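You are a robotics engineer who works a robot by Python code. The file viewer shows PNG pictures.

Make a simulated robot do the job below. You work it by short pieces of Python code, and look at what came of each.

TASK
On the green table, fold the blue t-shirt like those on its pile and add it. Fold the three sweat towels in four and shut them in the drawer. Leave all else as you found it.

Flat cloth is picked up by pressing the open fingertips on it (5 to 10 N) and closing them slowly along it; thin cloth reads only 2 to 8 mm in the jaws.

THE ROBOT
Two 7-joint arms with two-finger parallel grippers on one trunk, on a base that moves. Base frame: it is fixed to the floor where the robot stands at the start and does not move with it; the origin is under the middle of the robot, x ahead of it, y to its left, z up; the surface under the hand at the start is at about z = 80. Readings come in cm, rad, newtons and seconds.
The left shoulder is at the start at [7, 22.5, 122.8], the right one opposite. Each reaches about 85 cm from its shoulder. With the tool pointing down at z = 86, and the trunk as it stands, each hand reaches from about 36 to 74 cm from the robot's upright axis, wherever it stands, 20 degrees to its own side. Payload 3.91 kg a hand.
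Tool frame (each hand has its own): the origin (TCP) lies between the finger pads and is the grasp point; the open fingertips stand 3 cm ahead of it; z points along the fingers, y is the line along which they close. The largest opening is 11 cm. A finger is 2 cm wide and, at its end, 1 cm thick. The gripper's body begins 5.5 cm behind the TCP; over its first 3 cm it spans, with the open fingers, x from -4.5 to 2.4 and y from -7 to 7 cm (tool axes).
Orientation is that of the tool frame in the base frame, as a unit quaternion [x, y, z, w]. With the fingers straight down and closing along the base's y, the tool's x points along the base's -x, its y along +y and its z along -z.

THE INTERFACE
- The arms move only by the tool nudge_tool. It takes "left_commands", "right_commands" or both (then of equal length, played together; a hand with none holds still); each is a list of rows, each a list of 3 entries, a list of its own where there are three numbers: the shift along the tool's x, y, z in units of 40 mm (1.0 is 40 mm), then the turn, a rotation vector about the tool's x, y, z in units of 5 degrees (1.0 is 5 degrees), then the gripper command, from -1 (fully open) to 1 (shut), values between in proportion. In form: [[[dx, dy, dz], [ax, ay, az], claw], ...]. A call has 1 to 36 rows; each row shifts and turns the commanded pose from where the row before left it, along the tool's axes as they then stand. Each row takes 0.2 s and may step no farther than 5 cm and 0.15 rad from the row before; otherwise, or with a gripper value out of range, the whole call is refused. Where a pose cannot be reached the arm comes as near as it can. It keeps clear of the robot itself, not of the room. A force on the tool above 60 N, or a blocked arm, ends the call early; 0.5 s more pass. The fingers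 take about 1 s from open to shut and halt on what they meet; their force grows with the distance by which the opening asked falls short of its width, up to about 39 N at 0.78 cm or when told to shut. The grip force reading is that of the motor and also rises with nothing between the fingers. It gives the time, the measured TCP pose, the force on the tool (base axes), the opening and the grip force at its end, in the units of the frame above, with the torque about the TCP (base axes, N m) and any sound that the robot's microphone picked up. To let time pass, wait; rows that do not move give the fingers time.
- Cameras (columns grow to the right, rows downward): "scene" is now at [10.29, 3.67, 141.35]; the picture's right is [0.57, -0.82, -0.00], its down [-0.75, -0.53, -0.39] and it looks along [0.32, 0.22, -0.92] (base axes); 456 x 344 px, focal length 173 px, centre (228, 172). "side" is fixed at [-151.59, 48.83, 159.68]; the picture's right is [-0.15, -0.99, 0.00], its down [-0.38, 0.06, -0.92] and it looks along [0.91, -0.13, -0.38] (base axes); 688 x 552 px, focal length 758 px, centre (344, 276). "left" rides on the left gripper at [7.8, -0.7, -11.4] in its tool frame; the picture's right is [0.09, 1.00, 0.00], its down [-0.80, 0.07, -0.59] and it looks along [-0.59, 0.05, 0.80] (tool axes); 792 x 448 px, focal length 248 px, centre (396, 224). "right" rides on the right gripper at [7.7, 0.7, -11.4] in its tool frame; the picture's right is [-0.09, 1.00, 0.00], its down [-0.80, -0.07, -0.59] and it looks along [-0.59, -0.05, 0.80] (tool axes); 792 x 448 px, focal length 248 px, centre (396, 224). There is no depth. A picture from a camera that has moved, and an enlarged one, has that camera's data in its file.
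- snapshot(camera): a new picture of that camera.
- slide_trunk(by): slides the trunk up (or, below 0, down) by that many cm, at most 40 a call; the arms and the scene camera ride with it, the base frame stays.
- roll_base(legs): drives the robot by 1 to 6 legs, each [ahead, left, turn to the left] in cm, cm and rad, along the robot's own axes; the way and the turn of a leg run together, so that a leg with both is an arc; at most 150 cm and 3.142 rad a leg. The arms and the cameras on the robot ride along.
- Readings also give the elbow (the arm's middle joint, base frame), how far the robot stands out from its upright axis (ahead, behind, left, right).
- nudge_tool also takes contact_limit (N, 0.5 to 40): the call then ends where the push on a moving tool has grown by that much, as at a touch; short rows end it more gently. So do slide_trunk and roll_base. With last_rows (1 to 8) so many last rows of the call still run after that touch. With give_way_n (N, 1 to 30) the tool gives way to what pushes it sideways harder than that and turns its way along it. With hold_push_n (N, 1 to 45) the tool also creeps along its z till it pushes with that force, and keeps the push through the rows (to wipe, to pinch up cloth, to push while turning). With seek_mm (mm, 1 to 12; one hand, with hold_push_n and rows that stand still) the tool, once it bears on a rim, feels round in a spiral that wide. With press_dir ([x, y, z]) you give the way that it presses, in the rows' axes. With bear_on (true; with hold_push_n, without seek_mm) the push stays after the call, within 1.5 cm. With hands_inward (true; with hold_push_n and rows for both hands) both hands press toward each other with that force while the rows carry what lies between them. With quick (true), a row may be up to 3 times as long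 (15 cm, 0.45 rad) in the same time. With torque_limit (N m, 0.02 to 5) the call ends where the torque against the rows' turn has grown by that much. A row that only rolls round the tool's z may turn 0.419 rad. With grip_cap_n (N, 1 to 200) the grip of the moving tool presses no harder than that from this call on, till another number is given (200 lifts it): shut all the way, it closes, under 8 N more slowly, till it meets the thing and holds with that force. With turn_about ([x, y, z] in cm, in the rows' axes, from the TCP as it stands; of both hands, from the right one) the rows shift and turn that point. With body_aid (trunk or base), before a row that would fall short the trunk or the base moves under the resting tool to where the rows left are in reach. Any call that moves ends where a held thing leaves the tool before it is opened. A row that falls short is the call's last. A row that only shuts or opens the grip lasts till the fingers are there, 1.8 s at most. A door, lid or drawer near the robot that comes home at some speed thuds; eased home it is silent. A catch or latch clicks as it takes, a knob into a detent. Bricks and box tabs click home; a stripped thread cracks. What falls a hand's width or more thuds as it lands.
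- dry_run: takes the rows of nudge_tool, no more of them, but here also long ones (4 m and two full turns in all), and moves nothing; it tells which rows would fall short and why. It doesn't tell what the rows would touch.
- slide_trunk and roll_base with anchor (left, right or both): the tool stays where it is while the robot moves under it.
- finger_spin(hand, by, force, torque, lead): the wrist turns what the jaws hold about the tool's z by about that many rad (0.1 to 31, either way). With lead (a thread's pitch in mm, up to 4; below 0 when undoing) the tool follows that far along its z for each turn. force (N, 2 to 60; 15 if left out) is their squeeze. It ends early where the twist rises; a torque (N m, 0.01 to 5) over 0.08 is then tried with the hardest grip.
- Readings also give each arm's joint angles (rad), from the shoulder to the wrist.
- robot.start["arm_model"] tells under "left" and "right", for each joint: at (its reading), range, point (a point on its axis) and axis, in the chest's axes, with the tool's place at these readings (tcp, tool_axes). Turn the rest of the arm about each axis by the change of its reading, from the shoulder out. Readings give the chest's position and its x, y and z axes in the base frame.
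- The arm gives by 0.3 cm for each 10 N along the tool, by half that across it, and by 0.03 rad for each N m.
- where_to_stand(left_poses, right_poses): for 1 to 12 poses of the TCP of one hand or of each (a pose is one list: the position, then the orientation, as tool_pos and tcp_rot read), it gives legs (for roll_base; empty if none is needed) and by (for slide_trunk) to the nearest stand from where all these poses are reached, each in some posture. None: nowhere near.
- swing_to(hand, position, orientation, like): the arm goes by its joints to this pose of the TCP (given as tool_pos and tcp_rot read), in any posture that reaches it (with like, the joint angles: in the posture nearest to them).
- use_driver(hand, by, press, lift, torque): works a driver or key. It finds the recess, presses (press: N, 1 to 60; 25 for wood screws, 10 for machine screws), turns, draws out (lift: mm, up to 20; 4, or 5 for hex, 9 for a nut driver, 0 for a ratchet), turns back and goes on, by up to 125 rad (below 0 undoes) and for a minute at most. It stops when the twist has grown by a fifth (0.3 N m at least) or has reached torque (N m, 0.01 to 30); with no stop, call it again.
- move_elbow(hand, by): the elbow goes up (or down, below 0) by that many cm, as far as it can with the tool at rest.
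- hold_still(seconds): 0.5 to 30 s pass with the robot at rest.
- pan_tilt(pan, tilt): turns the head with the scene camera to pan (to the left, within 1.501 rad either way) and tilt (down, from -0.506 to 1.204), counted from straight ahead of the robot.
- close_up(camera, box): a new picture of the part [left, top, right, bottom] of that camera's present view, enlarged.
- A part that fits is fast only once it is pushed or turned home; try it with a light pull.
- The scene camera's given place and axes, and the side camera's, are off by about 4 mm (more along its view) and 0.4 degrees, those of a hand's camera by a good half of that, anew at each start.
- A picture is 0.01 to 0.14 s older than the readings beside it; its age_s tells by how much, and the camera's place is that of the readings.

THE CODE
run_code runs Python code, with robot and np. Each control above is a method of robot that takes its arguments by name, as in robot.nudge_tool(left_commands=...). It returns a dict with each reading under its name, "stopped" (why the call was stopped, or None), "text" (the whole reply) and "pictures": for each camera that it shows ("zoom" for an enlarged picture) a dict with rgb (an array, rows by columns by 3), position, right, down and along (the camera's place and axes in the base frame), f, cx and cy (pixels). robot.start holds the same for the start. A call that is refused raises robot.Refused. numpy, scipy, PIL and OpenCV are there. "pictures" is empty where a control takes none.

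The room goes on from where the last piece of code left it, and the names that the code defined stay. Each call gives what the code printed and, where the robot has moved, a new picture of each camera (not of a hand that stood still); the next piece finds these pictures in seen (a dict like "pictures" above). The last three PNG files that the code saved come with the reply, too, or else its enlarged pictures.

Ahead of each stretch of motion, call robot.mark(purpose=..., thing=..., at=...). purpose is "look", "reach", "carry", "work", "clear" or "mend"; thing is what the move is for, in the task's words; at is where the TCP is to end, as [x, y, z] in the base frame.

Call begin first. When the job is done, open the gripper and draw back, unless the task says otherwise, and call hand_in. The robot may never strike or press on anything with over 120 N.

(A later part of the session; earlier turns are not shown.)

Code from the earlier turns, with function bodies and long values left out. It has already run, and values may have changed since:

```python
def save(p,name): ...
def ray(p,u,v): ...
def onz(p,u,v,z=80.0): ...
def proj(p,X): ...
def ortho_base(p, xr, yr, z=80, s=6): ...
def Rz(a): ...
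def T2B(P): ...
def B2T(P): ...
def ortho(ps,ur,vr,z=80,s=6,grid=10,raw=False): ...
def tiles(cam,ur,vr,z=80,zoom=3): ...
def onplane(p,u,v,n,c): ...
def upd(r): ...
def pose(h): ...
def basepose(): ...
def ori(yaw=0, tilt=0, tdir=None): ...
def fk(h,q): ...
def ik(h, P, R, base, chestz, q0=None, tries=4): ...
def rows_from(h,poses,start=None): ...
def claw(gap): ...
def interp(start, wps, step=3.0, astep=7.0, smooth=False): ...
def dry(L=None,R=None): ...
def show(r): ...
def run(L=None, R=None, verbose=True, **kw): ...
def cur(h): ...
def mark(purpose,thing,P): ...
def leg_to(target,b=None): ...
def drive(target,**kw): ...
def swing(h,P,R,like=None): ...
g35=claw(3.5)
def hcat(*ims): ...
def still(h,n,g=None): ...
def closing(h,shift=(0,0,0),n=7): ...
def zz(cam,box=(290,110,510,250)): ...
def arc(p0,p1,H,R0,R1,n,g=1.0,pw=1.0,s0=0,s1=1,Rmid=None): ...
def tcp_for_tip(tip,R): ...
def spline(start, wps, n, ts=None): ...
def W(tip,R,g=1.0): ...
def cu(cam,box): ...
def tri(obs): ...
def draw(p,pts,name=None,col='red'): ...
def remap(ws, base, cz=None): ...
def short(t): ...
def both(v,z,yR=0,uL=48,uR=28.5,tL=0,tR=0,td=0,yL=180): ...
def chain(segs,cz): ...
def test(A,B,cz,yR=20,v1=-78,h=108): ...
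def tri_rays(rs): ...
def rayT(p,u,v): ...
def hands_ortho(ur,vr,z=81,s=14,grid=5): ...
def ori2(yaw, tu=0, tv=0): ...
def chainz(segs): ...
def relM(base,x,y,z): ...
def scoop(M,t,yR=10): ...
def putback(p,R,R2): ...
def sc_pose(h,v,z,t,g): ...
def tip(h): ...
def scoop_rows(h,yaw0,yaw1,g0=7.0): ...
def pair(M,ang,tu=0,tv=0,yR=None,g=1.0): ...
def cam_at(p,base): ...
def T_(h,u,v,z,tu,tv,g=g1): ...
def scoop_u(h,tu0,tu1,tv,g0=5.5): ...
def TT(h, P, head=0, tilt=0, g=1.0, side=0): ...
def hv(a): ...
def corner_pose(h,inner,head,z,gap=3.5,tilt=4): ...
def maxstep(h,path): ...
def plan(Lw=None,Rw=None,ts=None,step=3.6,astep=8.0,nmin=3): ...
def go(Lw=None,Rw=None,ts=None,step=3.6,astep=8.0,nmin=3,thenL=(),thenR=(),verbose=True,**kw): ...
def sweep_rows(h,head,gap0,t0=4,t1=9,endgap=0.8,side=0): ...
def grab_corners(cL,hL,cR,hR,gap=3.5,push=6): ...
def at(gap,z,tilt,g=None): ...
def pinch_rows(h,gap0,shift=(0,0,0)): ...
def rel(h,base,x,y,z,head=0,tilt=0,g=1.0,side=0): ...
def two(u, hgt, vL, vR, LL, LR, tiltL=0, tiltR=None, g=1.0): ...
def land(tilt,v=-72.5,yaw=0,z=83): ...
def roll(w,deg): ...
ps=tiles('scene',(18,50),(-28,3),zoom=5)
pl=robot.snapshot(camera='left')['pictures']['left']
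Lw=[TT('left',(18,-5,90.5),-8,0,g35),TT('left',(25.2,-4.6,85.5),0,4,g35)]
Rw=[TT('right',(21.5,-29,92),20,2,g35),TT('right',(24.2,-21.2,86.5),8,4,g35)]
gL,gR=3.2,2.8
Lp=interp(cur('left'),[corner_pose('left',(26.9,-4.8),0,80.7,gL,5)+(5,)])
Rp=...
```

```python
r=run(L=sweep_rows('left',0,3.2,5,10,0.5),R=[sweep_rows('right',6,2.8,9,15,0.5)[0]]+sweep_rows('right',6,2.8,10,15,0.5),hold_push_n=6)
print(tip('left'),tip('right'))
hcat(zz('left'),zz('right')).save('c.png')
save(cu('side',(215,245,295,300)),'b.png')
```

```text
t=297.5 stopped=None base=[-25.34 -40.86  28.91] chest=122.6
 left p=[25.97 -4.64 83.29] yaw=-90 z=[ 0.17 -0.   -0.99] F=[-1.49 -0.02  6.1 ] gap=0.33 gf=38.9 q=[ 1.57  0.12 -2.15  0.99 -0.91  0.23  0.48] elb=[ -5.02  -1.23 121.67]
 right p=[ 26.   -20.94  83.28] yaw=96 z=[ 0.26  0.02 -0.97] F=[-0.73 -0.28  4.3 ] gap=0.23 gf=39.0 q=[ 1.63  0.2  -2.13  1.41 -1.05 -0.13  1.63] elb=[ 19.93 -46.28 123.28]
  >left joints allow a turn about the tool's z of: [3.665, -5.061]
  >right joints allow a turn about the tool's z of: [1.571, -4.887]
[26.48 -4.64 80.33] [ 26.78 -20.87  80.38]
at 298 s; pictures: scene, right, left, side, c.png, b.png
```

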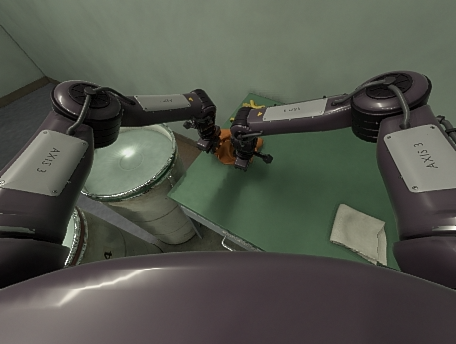

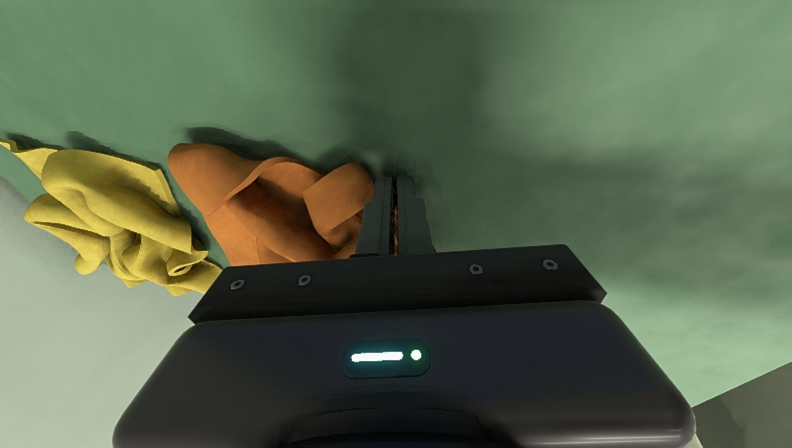

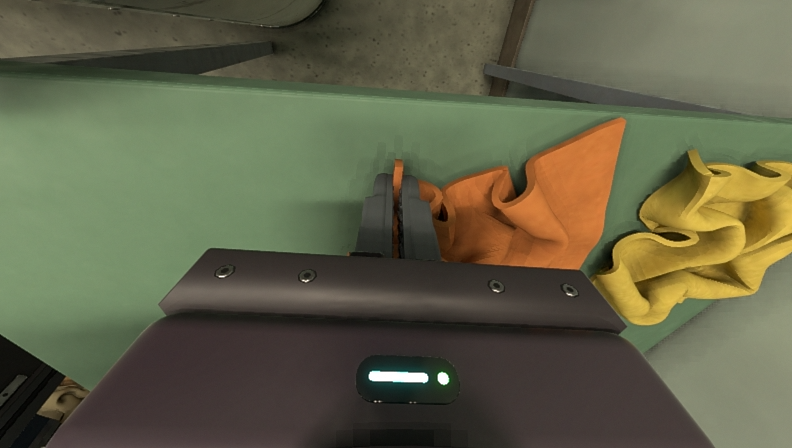

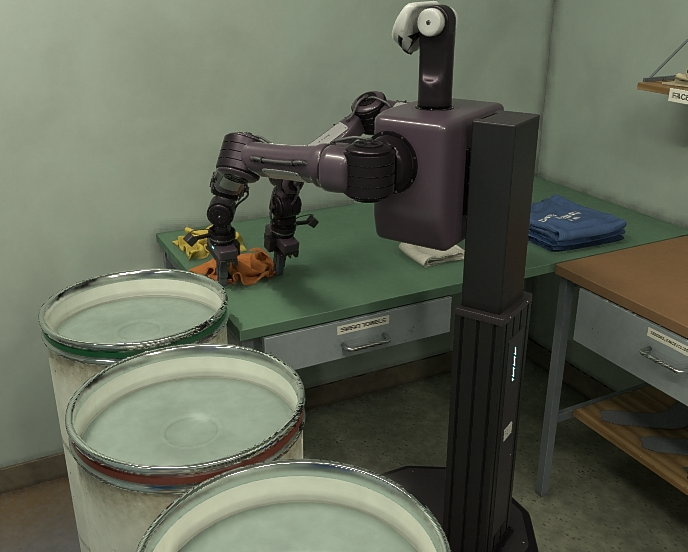

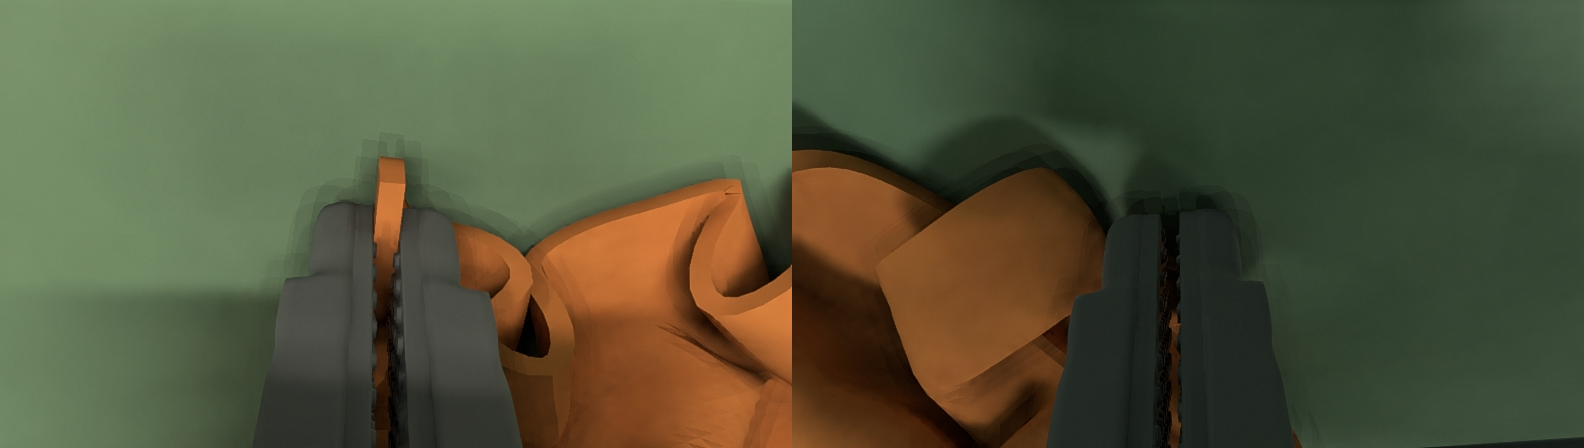

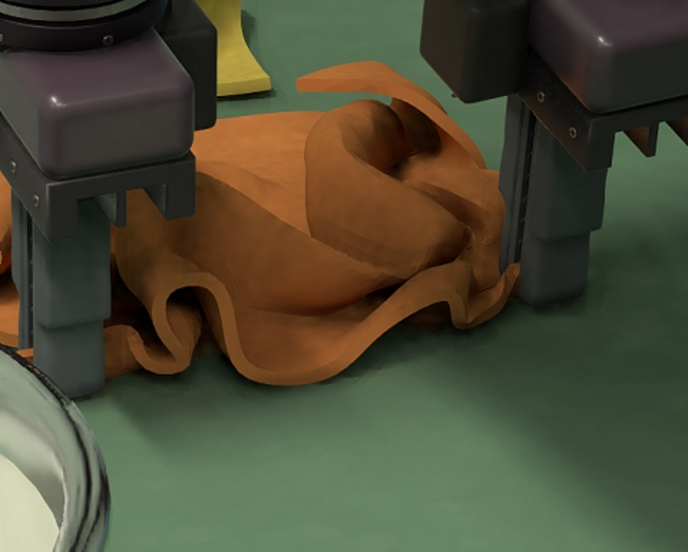

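```python
mark('carry','orange sweat towel',(23,-7,96))
Lw=[TT('left',(26.3,-4.8,84),0,8),TT('left',(23,-6.5,93),4,2)]
Rw=[TT('right',(26.6,-21.8,84),6,12),TT('right',(24.5,-28,93),8,3)]
r=go(Lw,Rw,step=2.5)
hcat(zz('left'),zz('right')).save('a.png')
save(cu('side',(185,205,325,315)),'b.png')
```

```text
t=299.8 stopped=None base=[-25.34 -40.85  28.91] chest=122.6
 left p=[22.95 -6.62 95.64] yaw=-86 z=[ 0.04  0.01 -1.  ] F=[ 0.5  -1.01 -1.3 ] gap=0.28 gf=38.7 q=[ 1.81  0.17 -2.04  1.18 -1.23  0.35  0.58] elb=[ -6.05  -0.69 129.2 ]
 right p=[ 24.3  -28.22  95.89] yaw=98 z=[ 0.05  0.01 -1.  ] F=[ 0.06 -0.13 -0.1 ] gap=0.23 gf=39.0 q=[ 1.89  0.52 -2.    1.73 -1.26  0.17  1.56] elb=[ 20.72 -56.05 130.2 ]
  >left joints allow a turn about the tool's z of: [3.84, -2.443]
  >right joints allow a turn about the tool's z of: [1.396, -4.712]
at 300 s; pictures: scene, right, left, side, a.png, b.png
```

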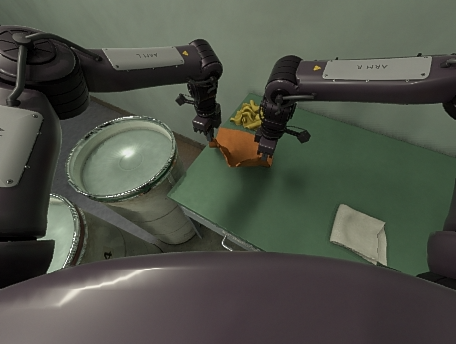

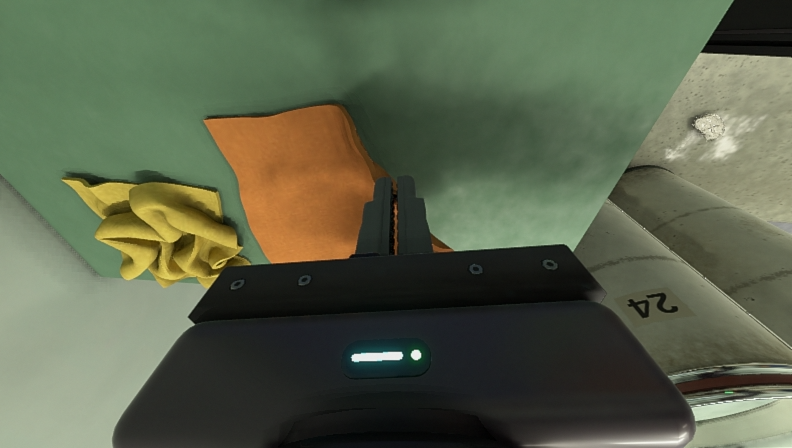

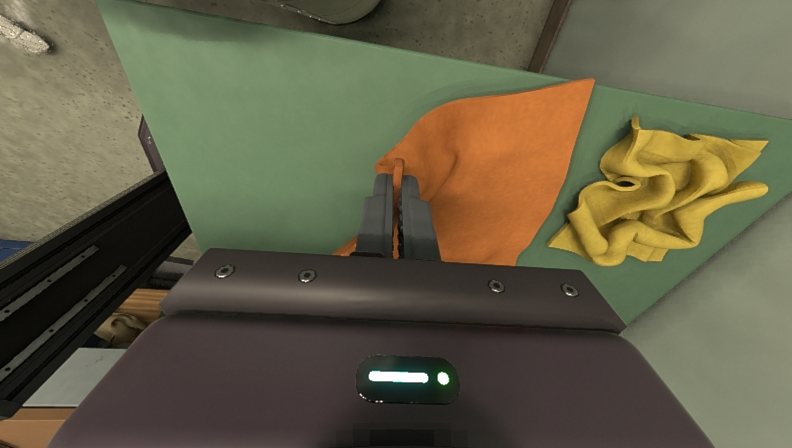

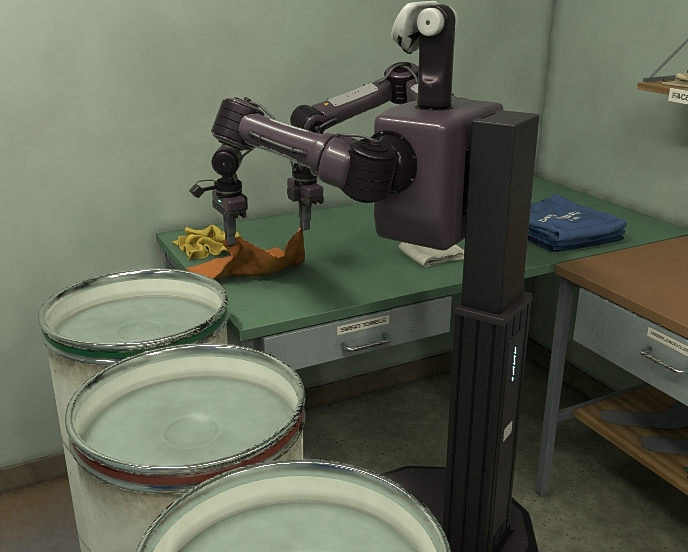

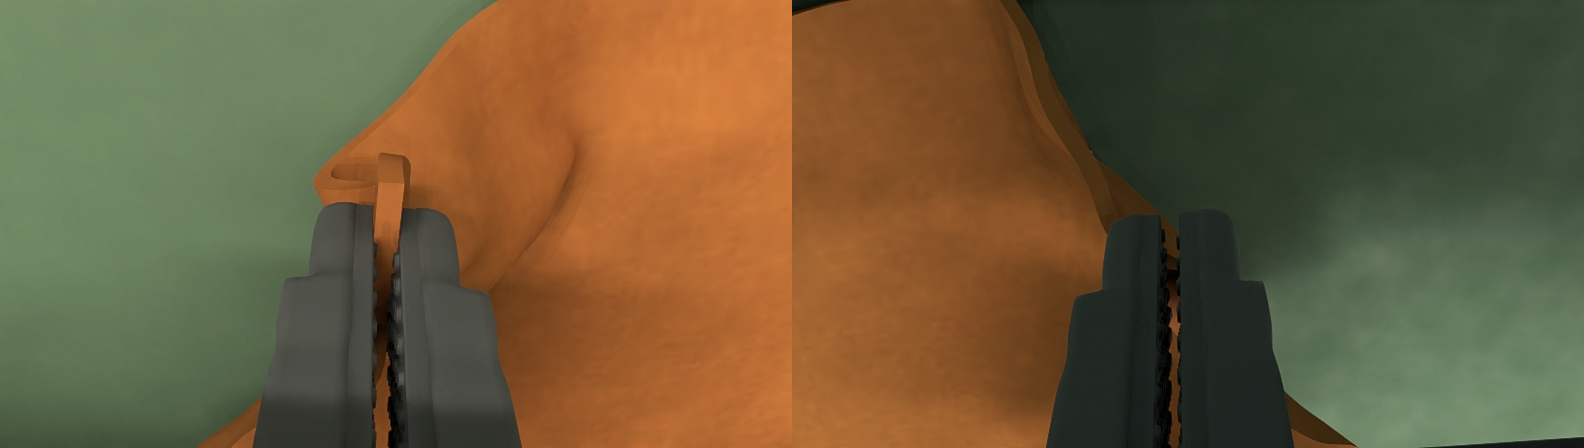

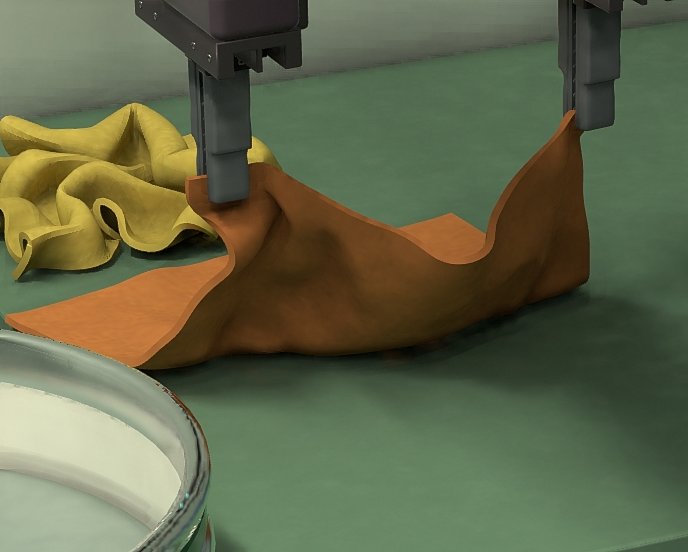

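```python
S2=(-37,-36,0)
tgL=TT('left',(-3,-28.4,111.8),0,0); tgR=TT('right',(-3,-55.0,113),0,0)
fL,fR=remap([tgL],S2)[0],remap([tgR],S2)[0]
print(fL[0],fR[0])
mark('carry','orange sweat towel',fL[0])
Lw=[TT('left',(16,-9.5,104),14,0),fL]; Rw=[TT('right',(22,-34,105),16,0),fR]
r=go(Lw,Rw,step=2.8,verbose=False)
print(r['left_finger_gap'],r['right_finger_gap'],r['stopped'])
ps=cu('side',(245,140,425,320)); save(ps,'a.png')
pc=cu('scene',(140,120,340,270)); save(pc,'b.png')
hcat(zz('left',(330,60,480,200)),zz('right',(330,60,480,200))).save('c.png')
```

```text
[  0.75 -17.76 114.8 ] [ 13.61 -41.05 116.  ]
0.28 0.23 None
at 304 s; pictures: scene, right, left, side, a.png, b.png, c.png
```

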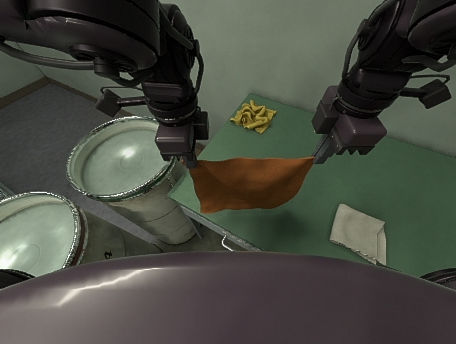

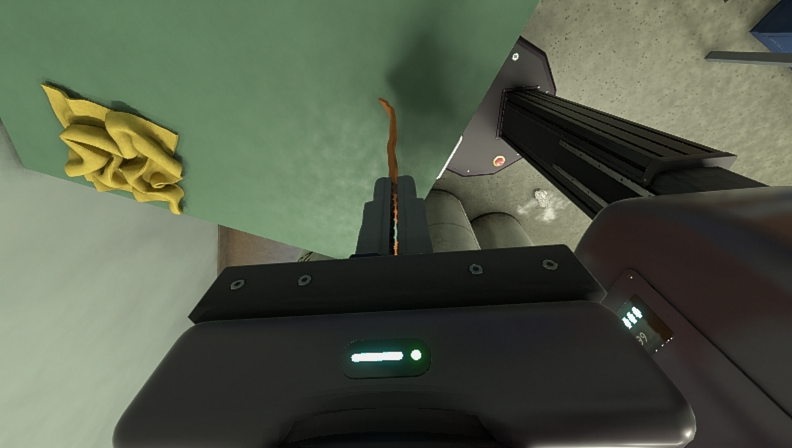

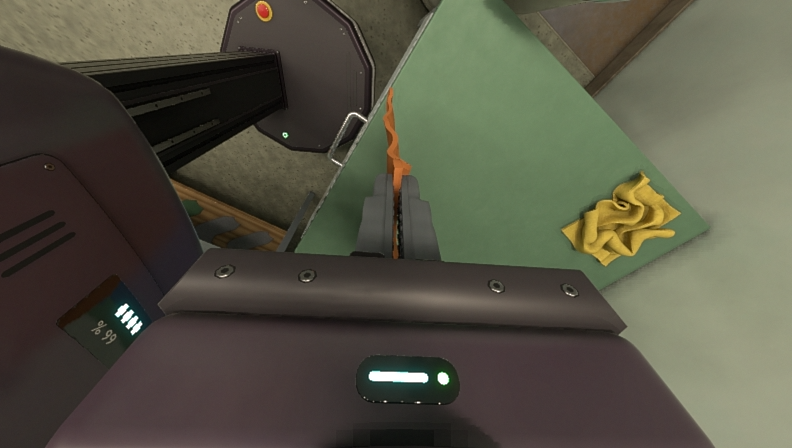

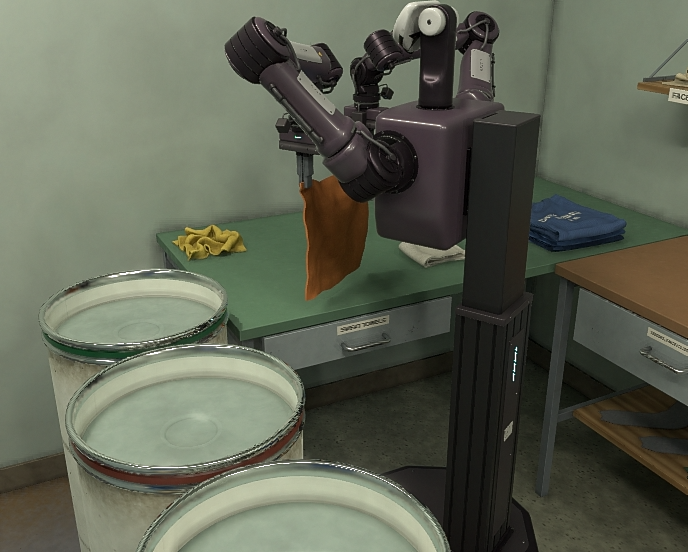

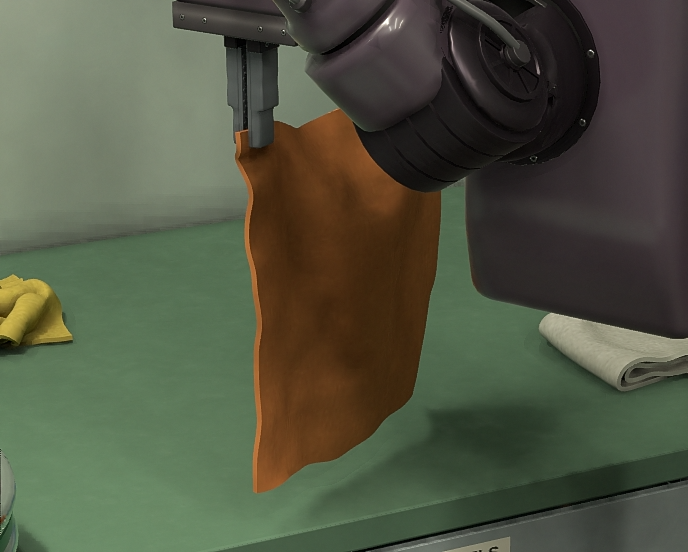

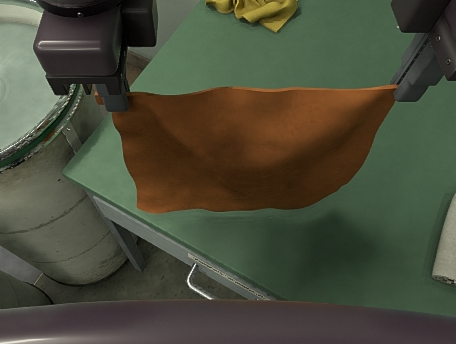

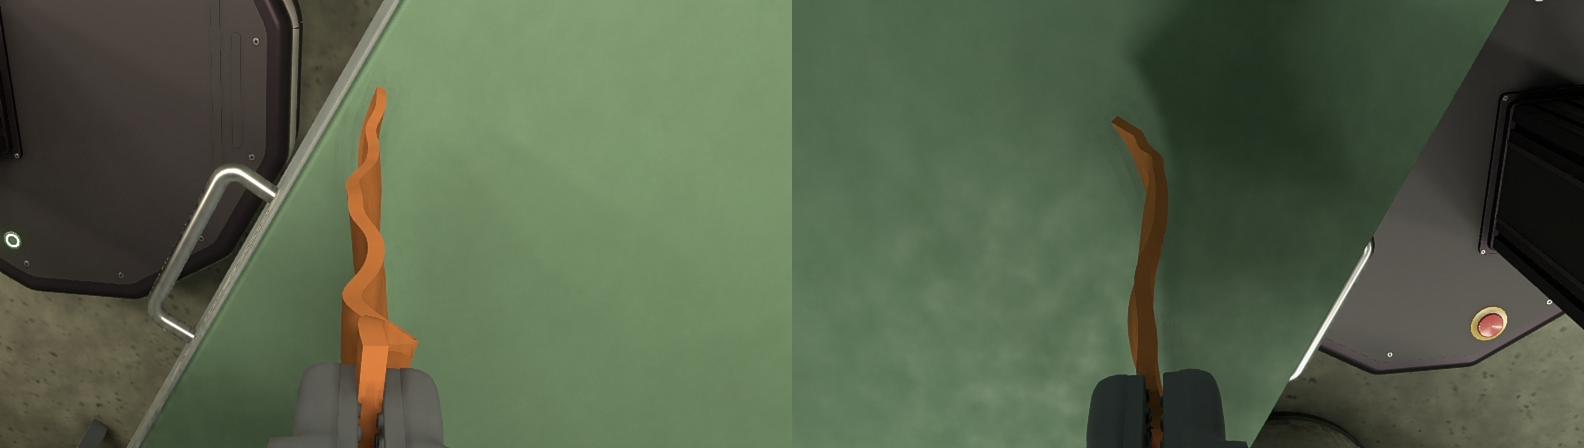

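```python
pl=cu('left',(330,60,480,200)); pr=cu('right',(330,60,480,200))
print('BL',tri([(ps,256,492),(pc,138,209),(pl,380,89)]))
print('BR',tri([(ps,412,396),(pc,349,180),(pr,1115-792,120)]))
print(tip('left'),tip('right'))
mark('carry','orange sweat towel',tgL[0])
r=drive(S2)
print(tip('left'),tip('right'))
save(cu('side',(300,150,480,320)),'a.png')
```

```text
BL (array([ -0.62, -16.27,  83.88]), [0.38, 0.2, 0.47])
BR (array([ 17.35, -41.22,  82.84]), [1.95, 3.07, 2.0])
[  0.37 -17.9  111.94] [ 13.58 -40.91 113.07]
t=309.6 stopped=None base=[-36.98 -35.88   0.21] chest=122.8
 left p=[ -3.47 -28.48 115.07] yaw=-90 z=[-0.01  0.   -1.  ] F=[0.45 0.69 0.9 ] gap=0.28 gf=39.0 q=[ 2.56  0.51 -1.9   2.19 -1.2   0.8   1.69] elb=[-14.67  -0.43 145.09]
 right p=[ -3.04 -55.   115.93] yaw=90 z=[-0.  0. -1.] F=[ 0.73  0.28 -0.8 ] gap=0.23 gf=38.9 q=[ 2.75  0.82 -2.12  2.28 -1.39  0.81  1.31] elb=[-20.54 -79.29 142.47]
[ -3.49 -28.48 112.07] [ -3.05 -54.99 112.93]
at 310 s; pictures: scene, right, left, side, a.png
```

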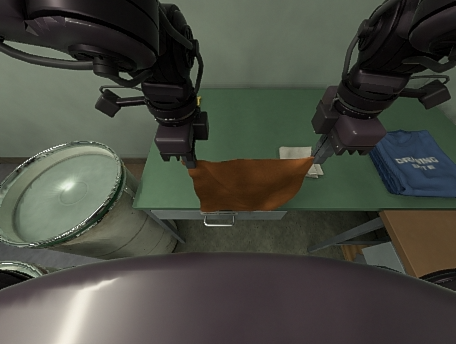

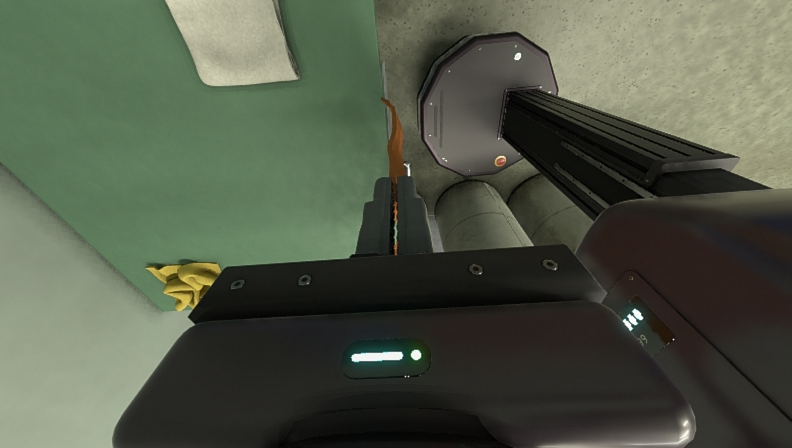

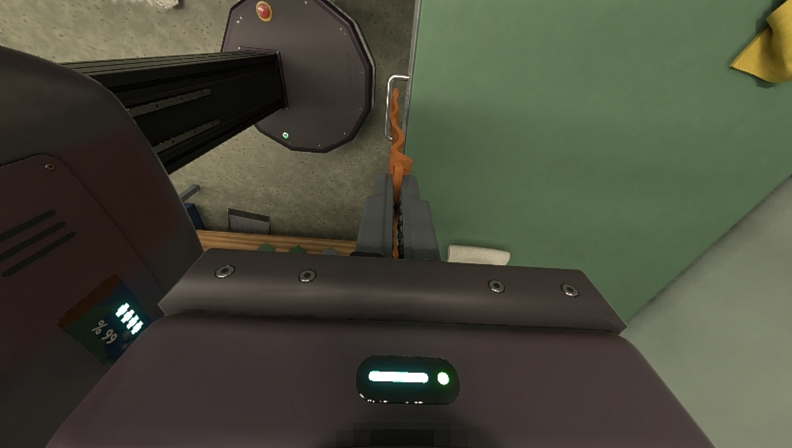

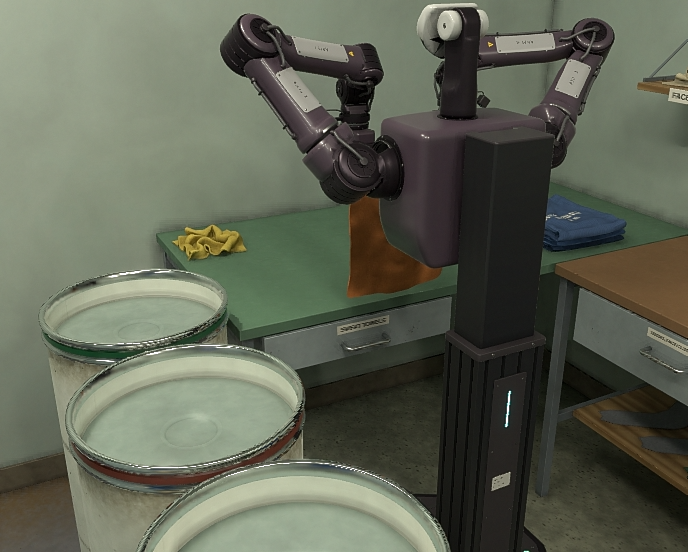

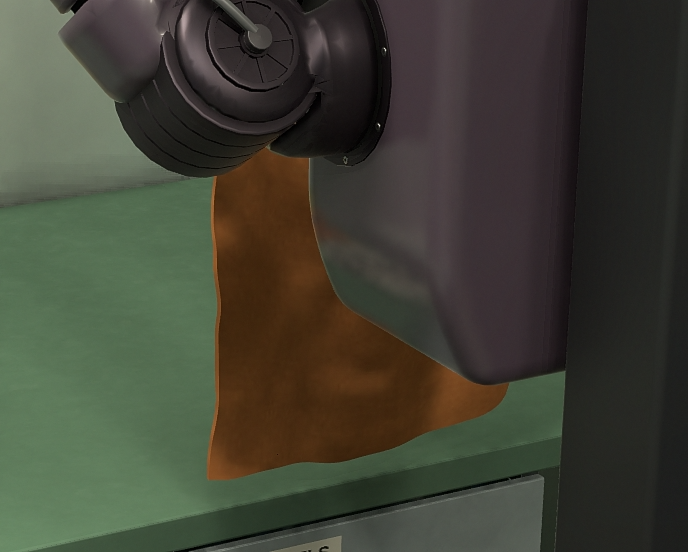

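```python
LL,LR=28.1,29.2
vL,vR=-28.2,-55.2
seq=[two(-5.3,-1.0,-28.4,-55.0,LL,LR),two(-4.8,3.0,vL,vR,LL,LR),two(2,3.6,vL,vR,LL,LR,-2),two(8,5.0,vL,vR,LL,LR,-4),two(13.5,8,vL,vR,LL,LR,-4),two(19,11.5,vL,vR,LL,LR,-3),two(24,14.6,vL,vR,LL,LR,0)]
mark('work','orange sweat towel',seq[-1][0][0])
r=go([s[0] for s in seq],[s[1] for s in seq],step=2.0)
hands_ortho((-4,34),(-64,-20),z=80.4,s=14).save('a.png')
save(cu('side',(300,200,450,310)),'b.png')
```

```text
t=315.5 stopped=None base=[-36.99 -35.87   0.21] chest=122.8
 left p=[ 24.41 -28.24  96.55] yaw=-90 z=[ 0.  0. -1.] F=[-1.2  -0.12  0.2 ] gap=0.28 gf=38.9 q=[ 1.89  0.04 -2.28  1.03 -1.11  0.62  1.01] elb=[ -1.21 -13.81 131.14]
 right p=[ 24.32 -55.3   97.9 ] yaw=90 z=[-0. -0. -1.] F=[ 0.19  0.25 -0.4 ] gap=0.23 gf=38.8 q=[ 1.94  0.33 -2.27  1.16 -1.17  0.54  0.82] elb=[ -2.46 -66.75 132.46]
  >left joints allow a turn about the tool's z of: [4.189, -2.269]
  >right joints allow a turn about the tool's z of: [2.269, -4.014]
at 316 s; pictures: scene, right, left, side, a.png, b.png
```

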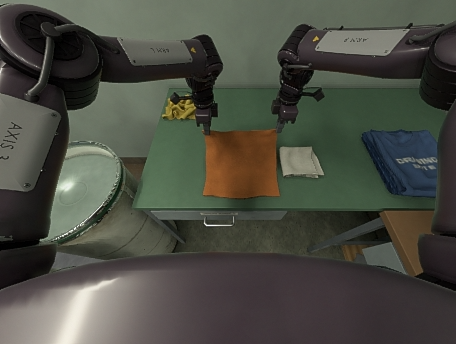

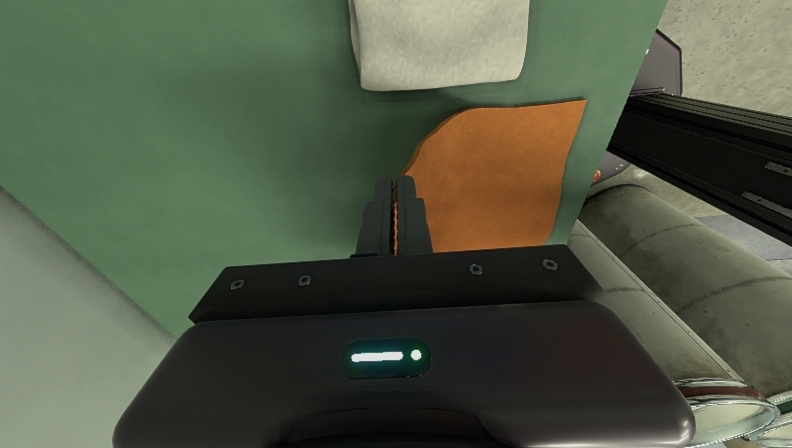

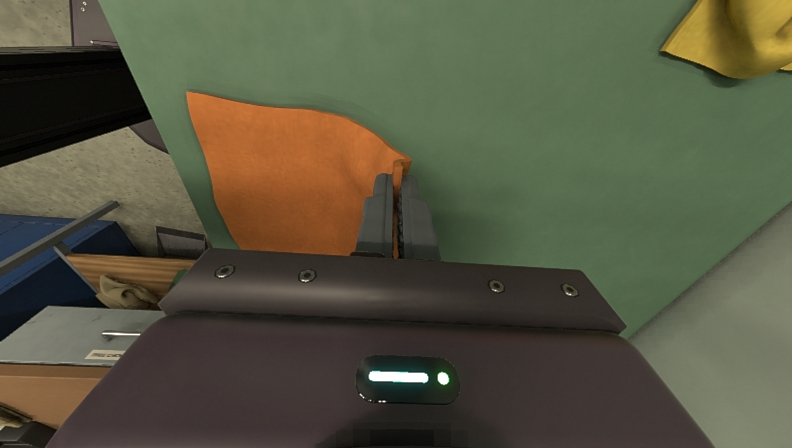

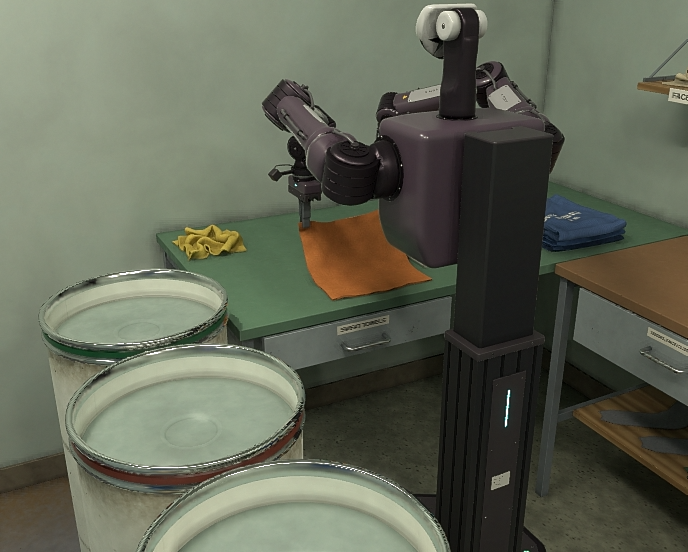

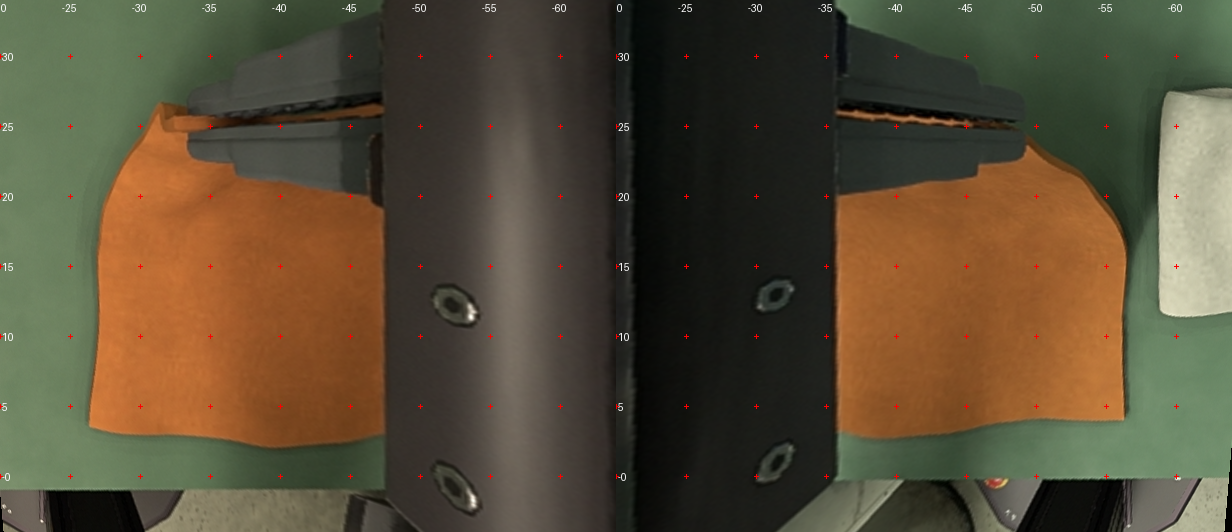

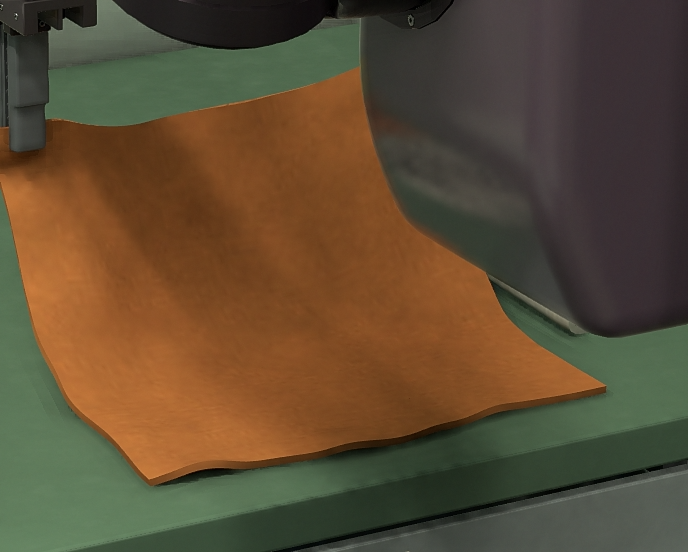

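```python
Lw=[TT('left',(18.5,-28.5,92.8),0,5),TT('left',(12,-28.9,89.2),0,14),TT('left',(7.2,-29.1,84.8),0,22),TT('left',(5.6,-29.1,82.2),0,26)]
Rw=[TT('right',(18.3,-55.7,93.9),0,5),TT('right',(11.6,-56.1,89.8),0,14),TT('right',(6.7,-56.4,85.0),0,22),TT('right',(5.1,-56.4,82.2),0,26)]
mark('work','orange sweat towel',Lw[-1][0])
r=go(Lw,Rw,step=2.0)
hands_ortho((-4,26),(-64,-20),z=80.8,s=14).save('a.png')
save(cu('side',(305,235,450,320)),'b.png')
hcat(zz('left'),zz('right')).save('c.png')
```

```text
t=319.1 stopped=None base=[-36.99 -35.87   0.21] chest=122.9
 left p=[  4.22 -29.18  85.  ] yaw=-90 z=[ 0.44 -0.01 -0.9 ] F=[-0.89 -0.12  0.  ] gap=0.28 gf=39.1 q=[ 1.76  0.27 -2.27  2.06 -0.97 -0.57  1.69] elb=[ -1.12  -7.31 126.92]
 right p=[  3.96 -56.19  84.63] yaw=90 z=[ 0.44  0.   -0.9 ] F=[ 1.17  0.97 -0.1 ] gap=0.23 gf=39.4 q=[ 1.59  0.98 -2.17  2.21 -0.84 -0.73  1.03] elb=[-11.8  -82.62 122.11]
  >left joints allow a turn about the tool's z of: [4.887, -1.571]
  >right joints allow a turn about the tool's z of: [2.094, -4.189]
at 319 s; pictures: scene, right, left, side, a.png, b.png, c.png
```

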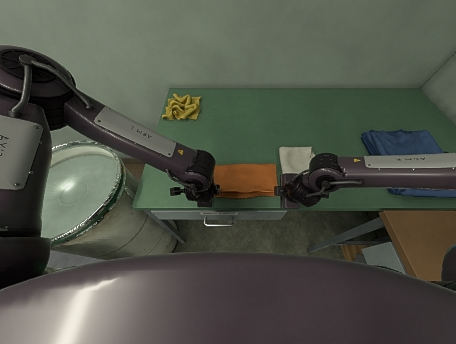

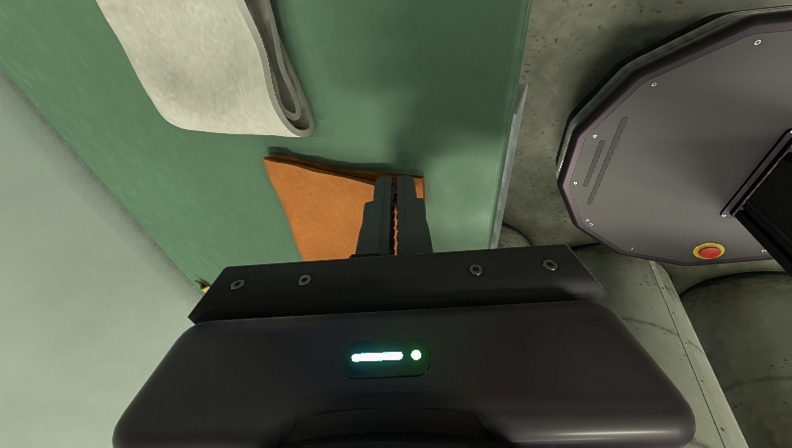

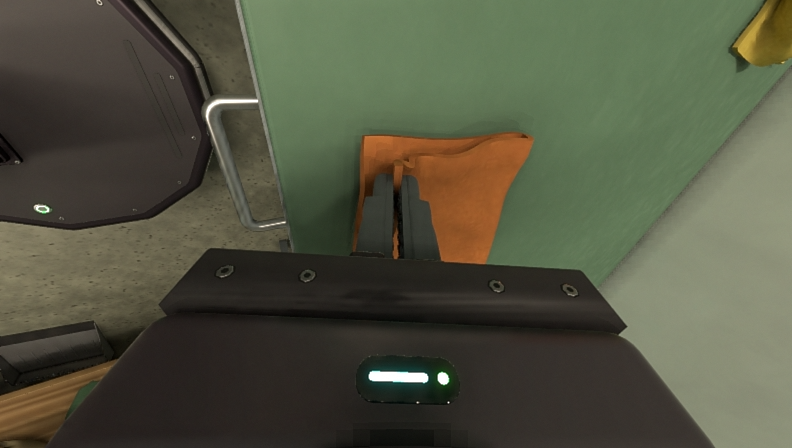

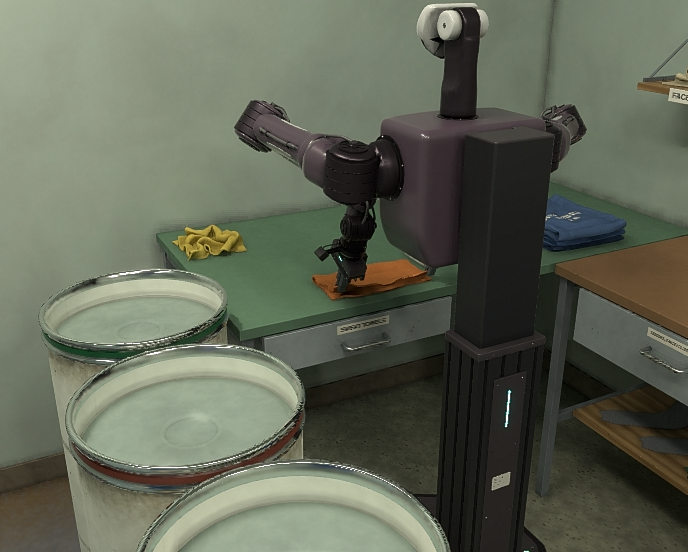

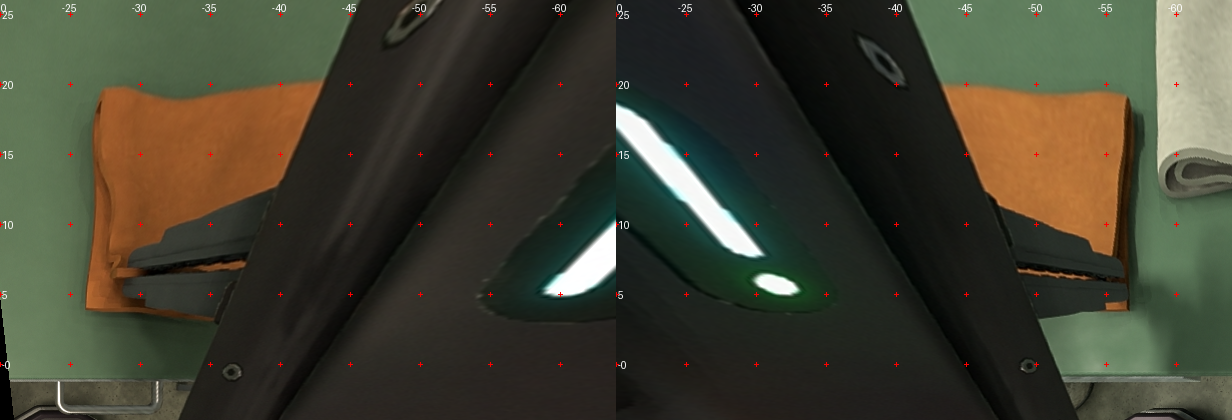

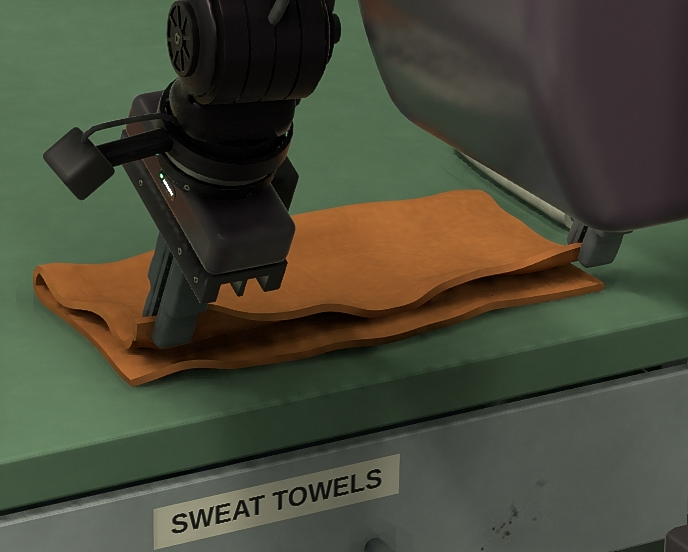

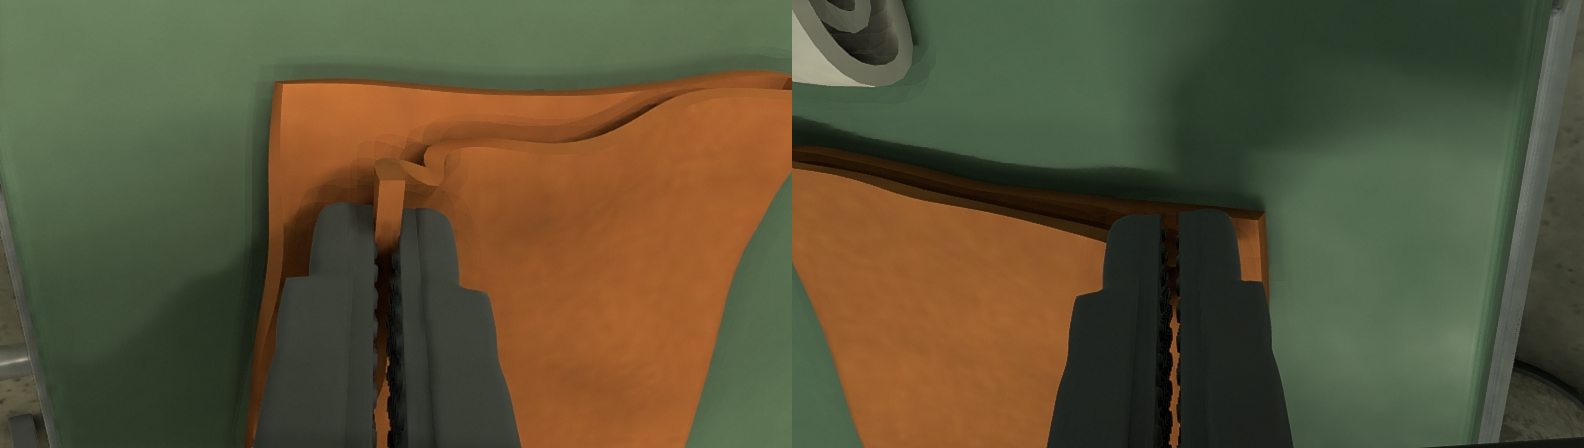

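```python
def release2(uL,vL,uR,vR):
    Lp=interp(cur('left'),[TT('left',(uL,vL,81.3),0,26)+(2,)]); Rp=interp(cur('right'),[TT('right',(uR,vR,81.3),0,26)+(2,)])
    for du,z,t,gp in [(0,81.35,26,1.2),(-.2,81.6,25,2.2),(-.5,81.9,24,3.2),(-.8,82.3,23,3.5),(-1.1,82.9,22,3.5),(-1.3,84,21,3.5)]:
        Lp.append(TT('left',(uL+du,vL,z),0,t,claw(gp))); Rp.append(TT('right',(uR+du,vR,z),0,t,claw(gp)))
    return Lp,Rp
def RR(P,lean=0,g=1.0,yaw=180): return W(P,ori2(yaw,0,lean),g)   # right hand closing along v; lean>0: fingers lean toward +v
Lp,Rp=release2(5.0,-28.5,4.7,-56.6)
g42=claw(4.2)
Lw=[TT('left',(3.5,-24,90),0,10,g35),TT('left',(4,-5,99),0,0,g35)]
Rw=[TT('right',(6,-51,89),20,10,g35),RR((11,-28.8,86),-6,g42)]
L2=spline(Lp[-1],Lw,14,[0,1,3]); R2=spline(Rp[-1],Rw,14,[0,1,3.3])
print(maxstep('left',Lp+L2),maxstep('right',Rp+R2))
print(short(dry(L=Lp+L2,R=Rp+R2)['text']))
fold=[RR((11,-28.5,80.4),-7),RR((11,-29.8,80.4),-17),RR((11,-35,89),-5),RR((11,-42,92),10),RR((11,-50,88),28),RR((11,-54,82),38)]
print(short(dry(L=Lp+L2+[L2[-1]]*6,R=Rp+R2+fold)['text']))
```

```text
(np.float64(2.7901967220731136), np.float64(2.3571428571428634)) (np.float64(3.1252700605521726), np.float64(7.33555311149782))
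every row is in reach
right hand would fall short: row 24 (row 24: the arm would meet the robot's body; short by 0.5 cm and 0.122 rad)
at 319 s; pictures: scene, side
```

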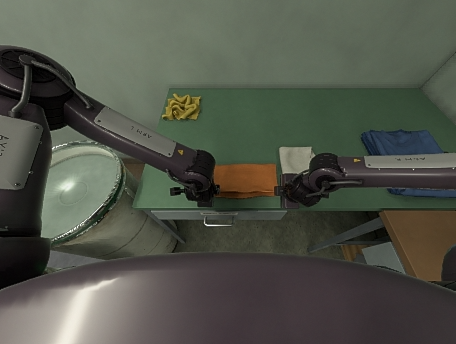

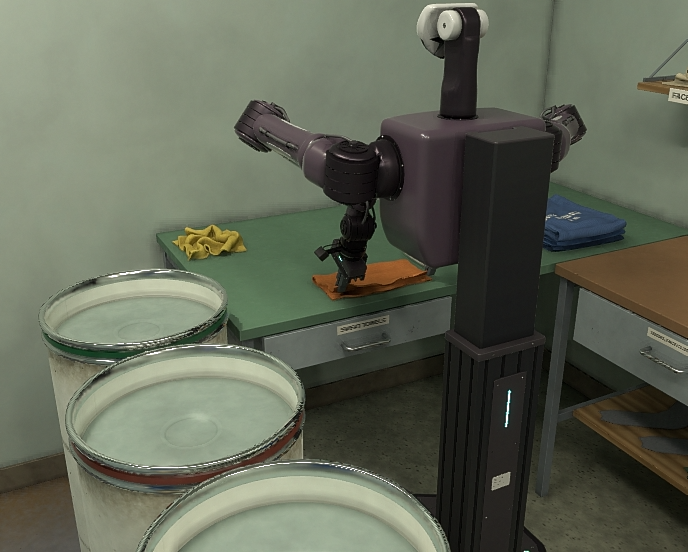

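```python
for tu,tv in [(0,-10),(0,-12),(0,-14),(6,-15),(-6,-15)]:
    fold=[RR((11,-28.5,80.4),-6),W((11,-30.0,80.4),ori2(180,tu,tv))]
    print(tu,tv,short(dry(L=Lp+L2+[L2[-1]]*2,R=Rp+R2+fold)['text'])[:140])
for hd in (6,10):
    base=(-36,-36,hd)
    fold=[RR((11,-28.8,86),-6),RR((11,-28.5,80.4),-7),RR((11,-29.8,80.4),-17),RR((11,-35,89),-5),RR((11,-42,92),10),RR((11,-50,88),28),RR((11,-54,82),38)]
    print(hd,short(dry(L=Lp+L2+[L2[-1]]*7,R=Rp+R2+remap(fold,base))['text'])[:140])
```

```text
0 -10 every row is in reach
0 -12 every row is in reach
0 -14 right hand would fall short: row 24 (row 24: the arm would meet the robot's body; short by 0.3 cm and 0.052 rad; the last pose is in reach w
6 -15 every row is in reach
-6 -15 right hand would fall short: row 24 (row 24: the arm would meet the robot's body; short by 0.6 cm and 0.105 rad; no clear posture reaches th
6 every row is in reach
10 every row is in reach
at 319 s; pictures: scene, side
```

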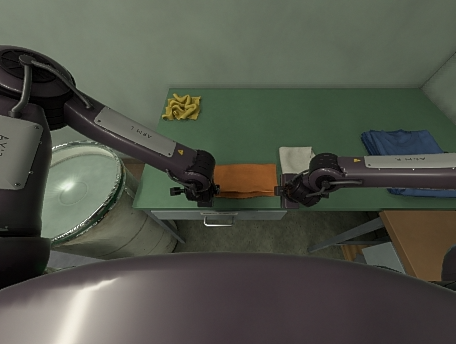

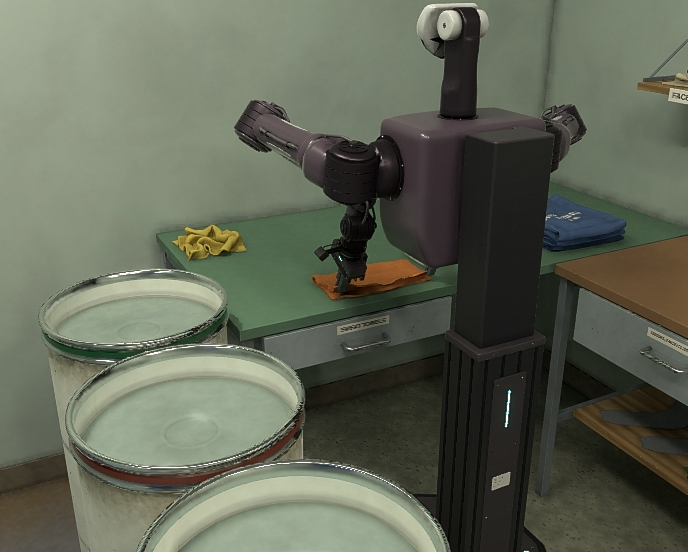

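```python
S2b=(-36,-36,8)
hov=remap([RR((11.3,-28.7,86),-6,g42)],S2b)[0]
Lw=[TT('left',(3.5,-25,90),0,10,g35),TT('left',(7,-12,99),0,0,g35)]
Rw=[TT('right',(6,-52.5,89),20,10,g35),hov]
L2=spline(Lp[-1],Lw,13,[0,1,3]); R2=spline(Rp[-1],Rw,13,[0,1,3.3])
print(maxstep('left',Lp+L2),maxstep('right',Rp+R2)); t=dry(L=Lp+L2,R=Rp+R2)['text']; print(t); assert 'every row' in t
mark('work','orange sweat towel',Lp[1][0])
run(L=Lp[:6],R=Rp[:6],verbose=False)
mark('reach','orange sweat towel',(11.3,-28.4,89))
run(L=Lp[6:]+L2,R=Rp[6:]+R2,verbose=False)
r=drive(S2b)
ps=tiles('scene',(0,24),(-60,-22),zoom=3)
pr=robot.snapshot(camera='right')['pictures']['right']
hcat(ortho(pr,(-2,26),(-62,-20),s=16,grid=5,z=80.6),ortho(ps,(-2,26),(-62,-20),s=16,grid=5,z=80.6)).save('a.png')
save(cu('side',(305,245,405,320)),'b.png')
```

```text
(np.float64(2.1963712775949773), np.float64(2.5384615384615437)) (np.float64(2.776504929091716), np.float64(7.067079024740336))
every row is in reach
t=327.1 stopped=None base=[-35.69 -36.54   8.29] chest=122.8
 left p=[  4.43  -6.51 102.19] yaw=-82 z=[ 0.  0. -1.] F=[-0.26 -0.76 -0.3 ] gap=3.48 gf=0.1 q=[ 2.21  0.87 -2.17  2.   -1.33  0.32  1.04] elb=[-18.28  10.75 134.57]
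 right p=[ 11.19 -28.65  88.96] yaw=-180 z=[-0.  -0.1 -1. ] F=[-0.09  0.66  0.3 ] gap=4.22 gf=0.1 q=[ 1.74  0.   -2.06  1.39 -1.22  0.24 -0.05] elb=[  3.09 -51.59 126.9 ]
at 327 s; pictures: scene, right, left, side, a.png, b.png
```

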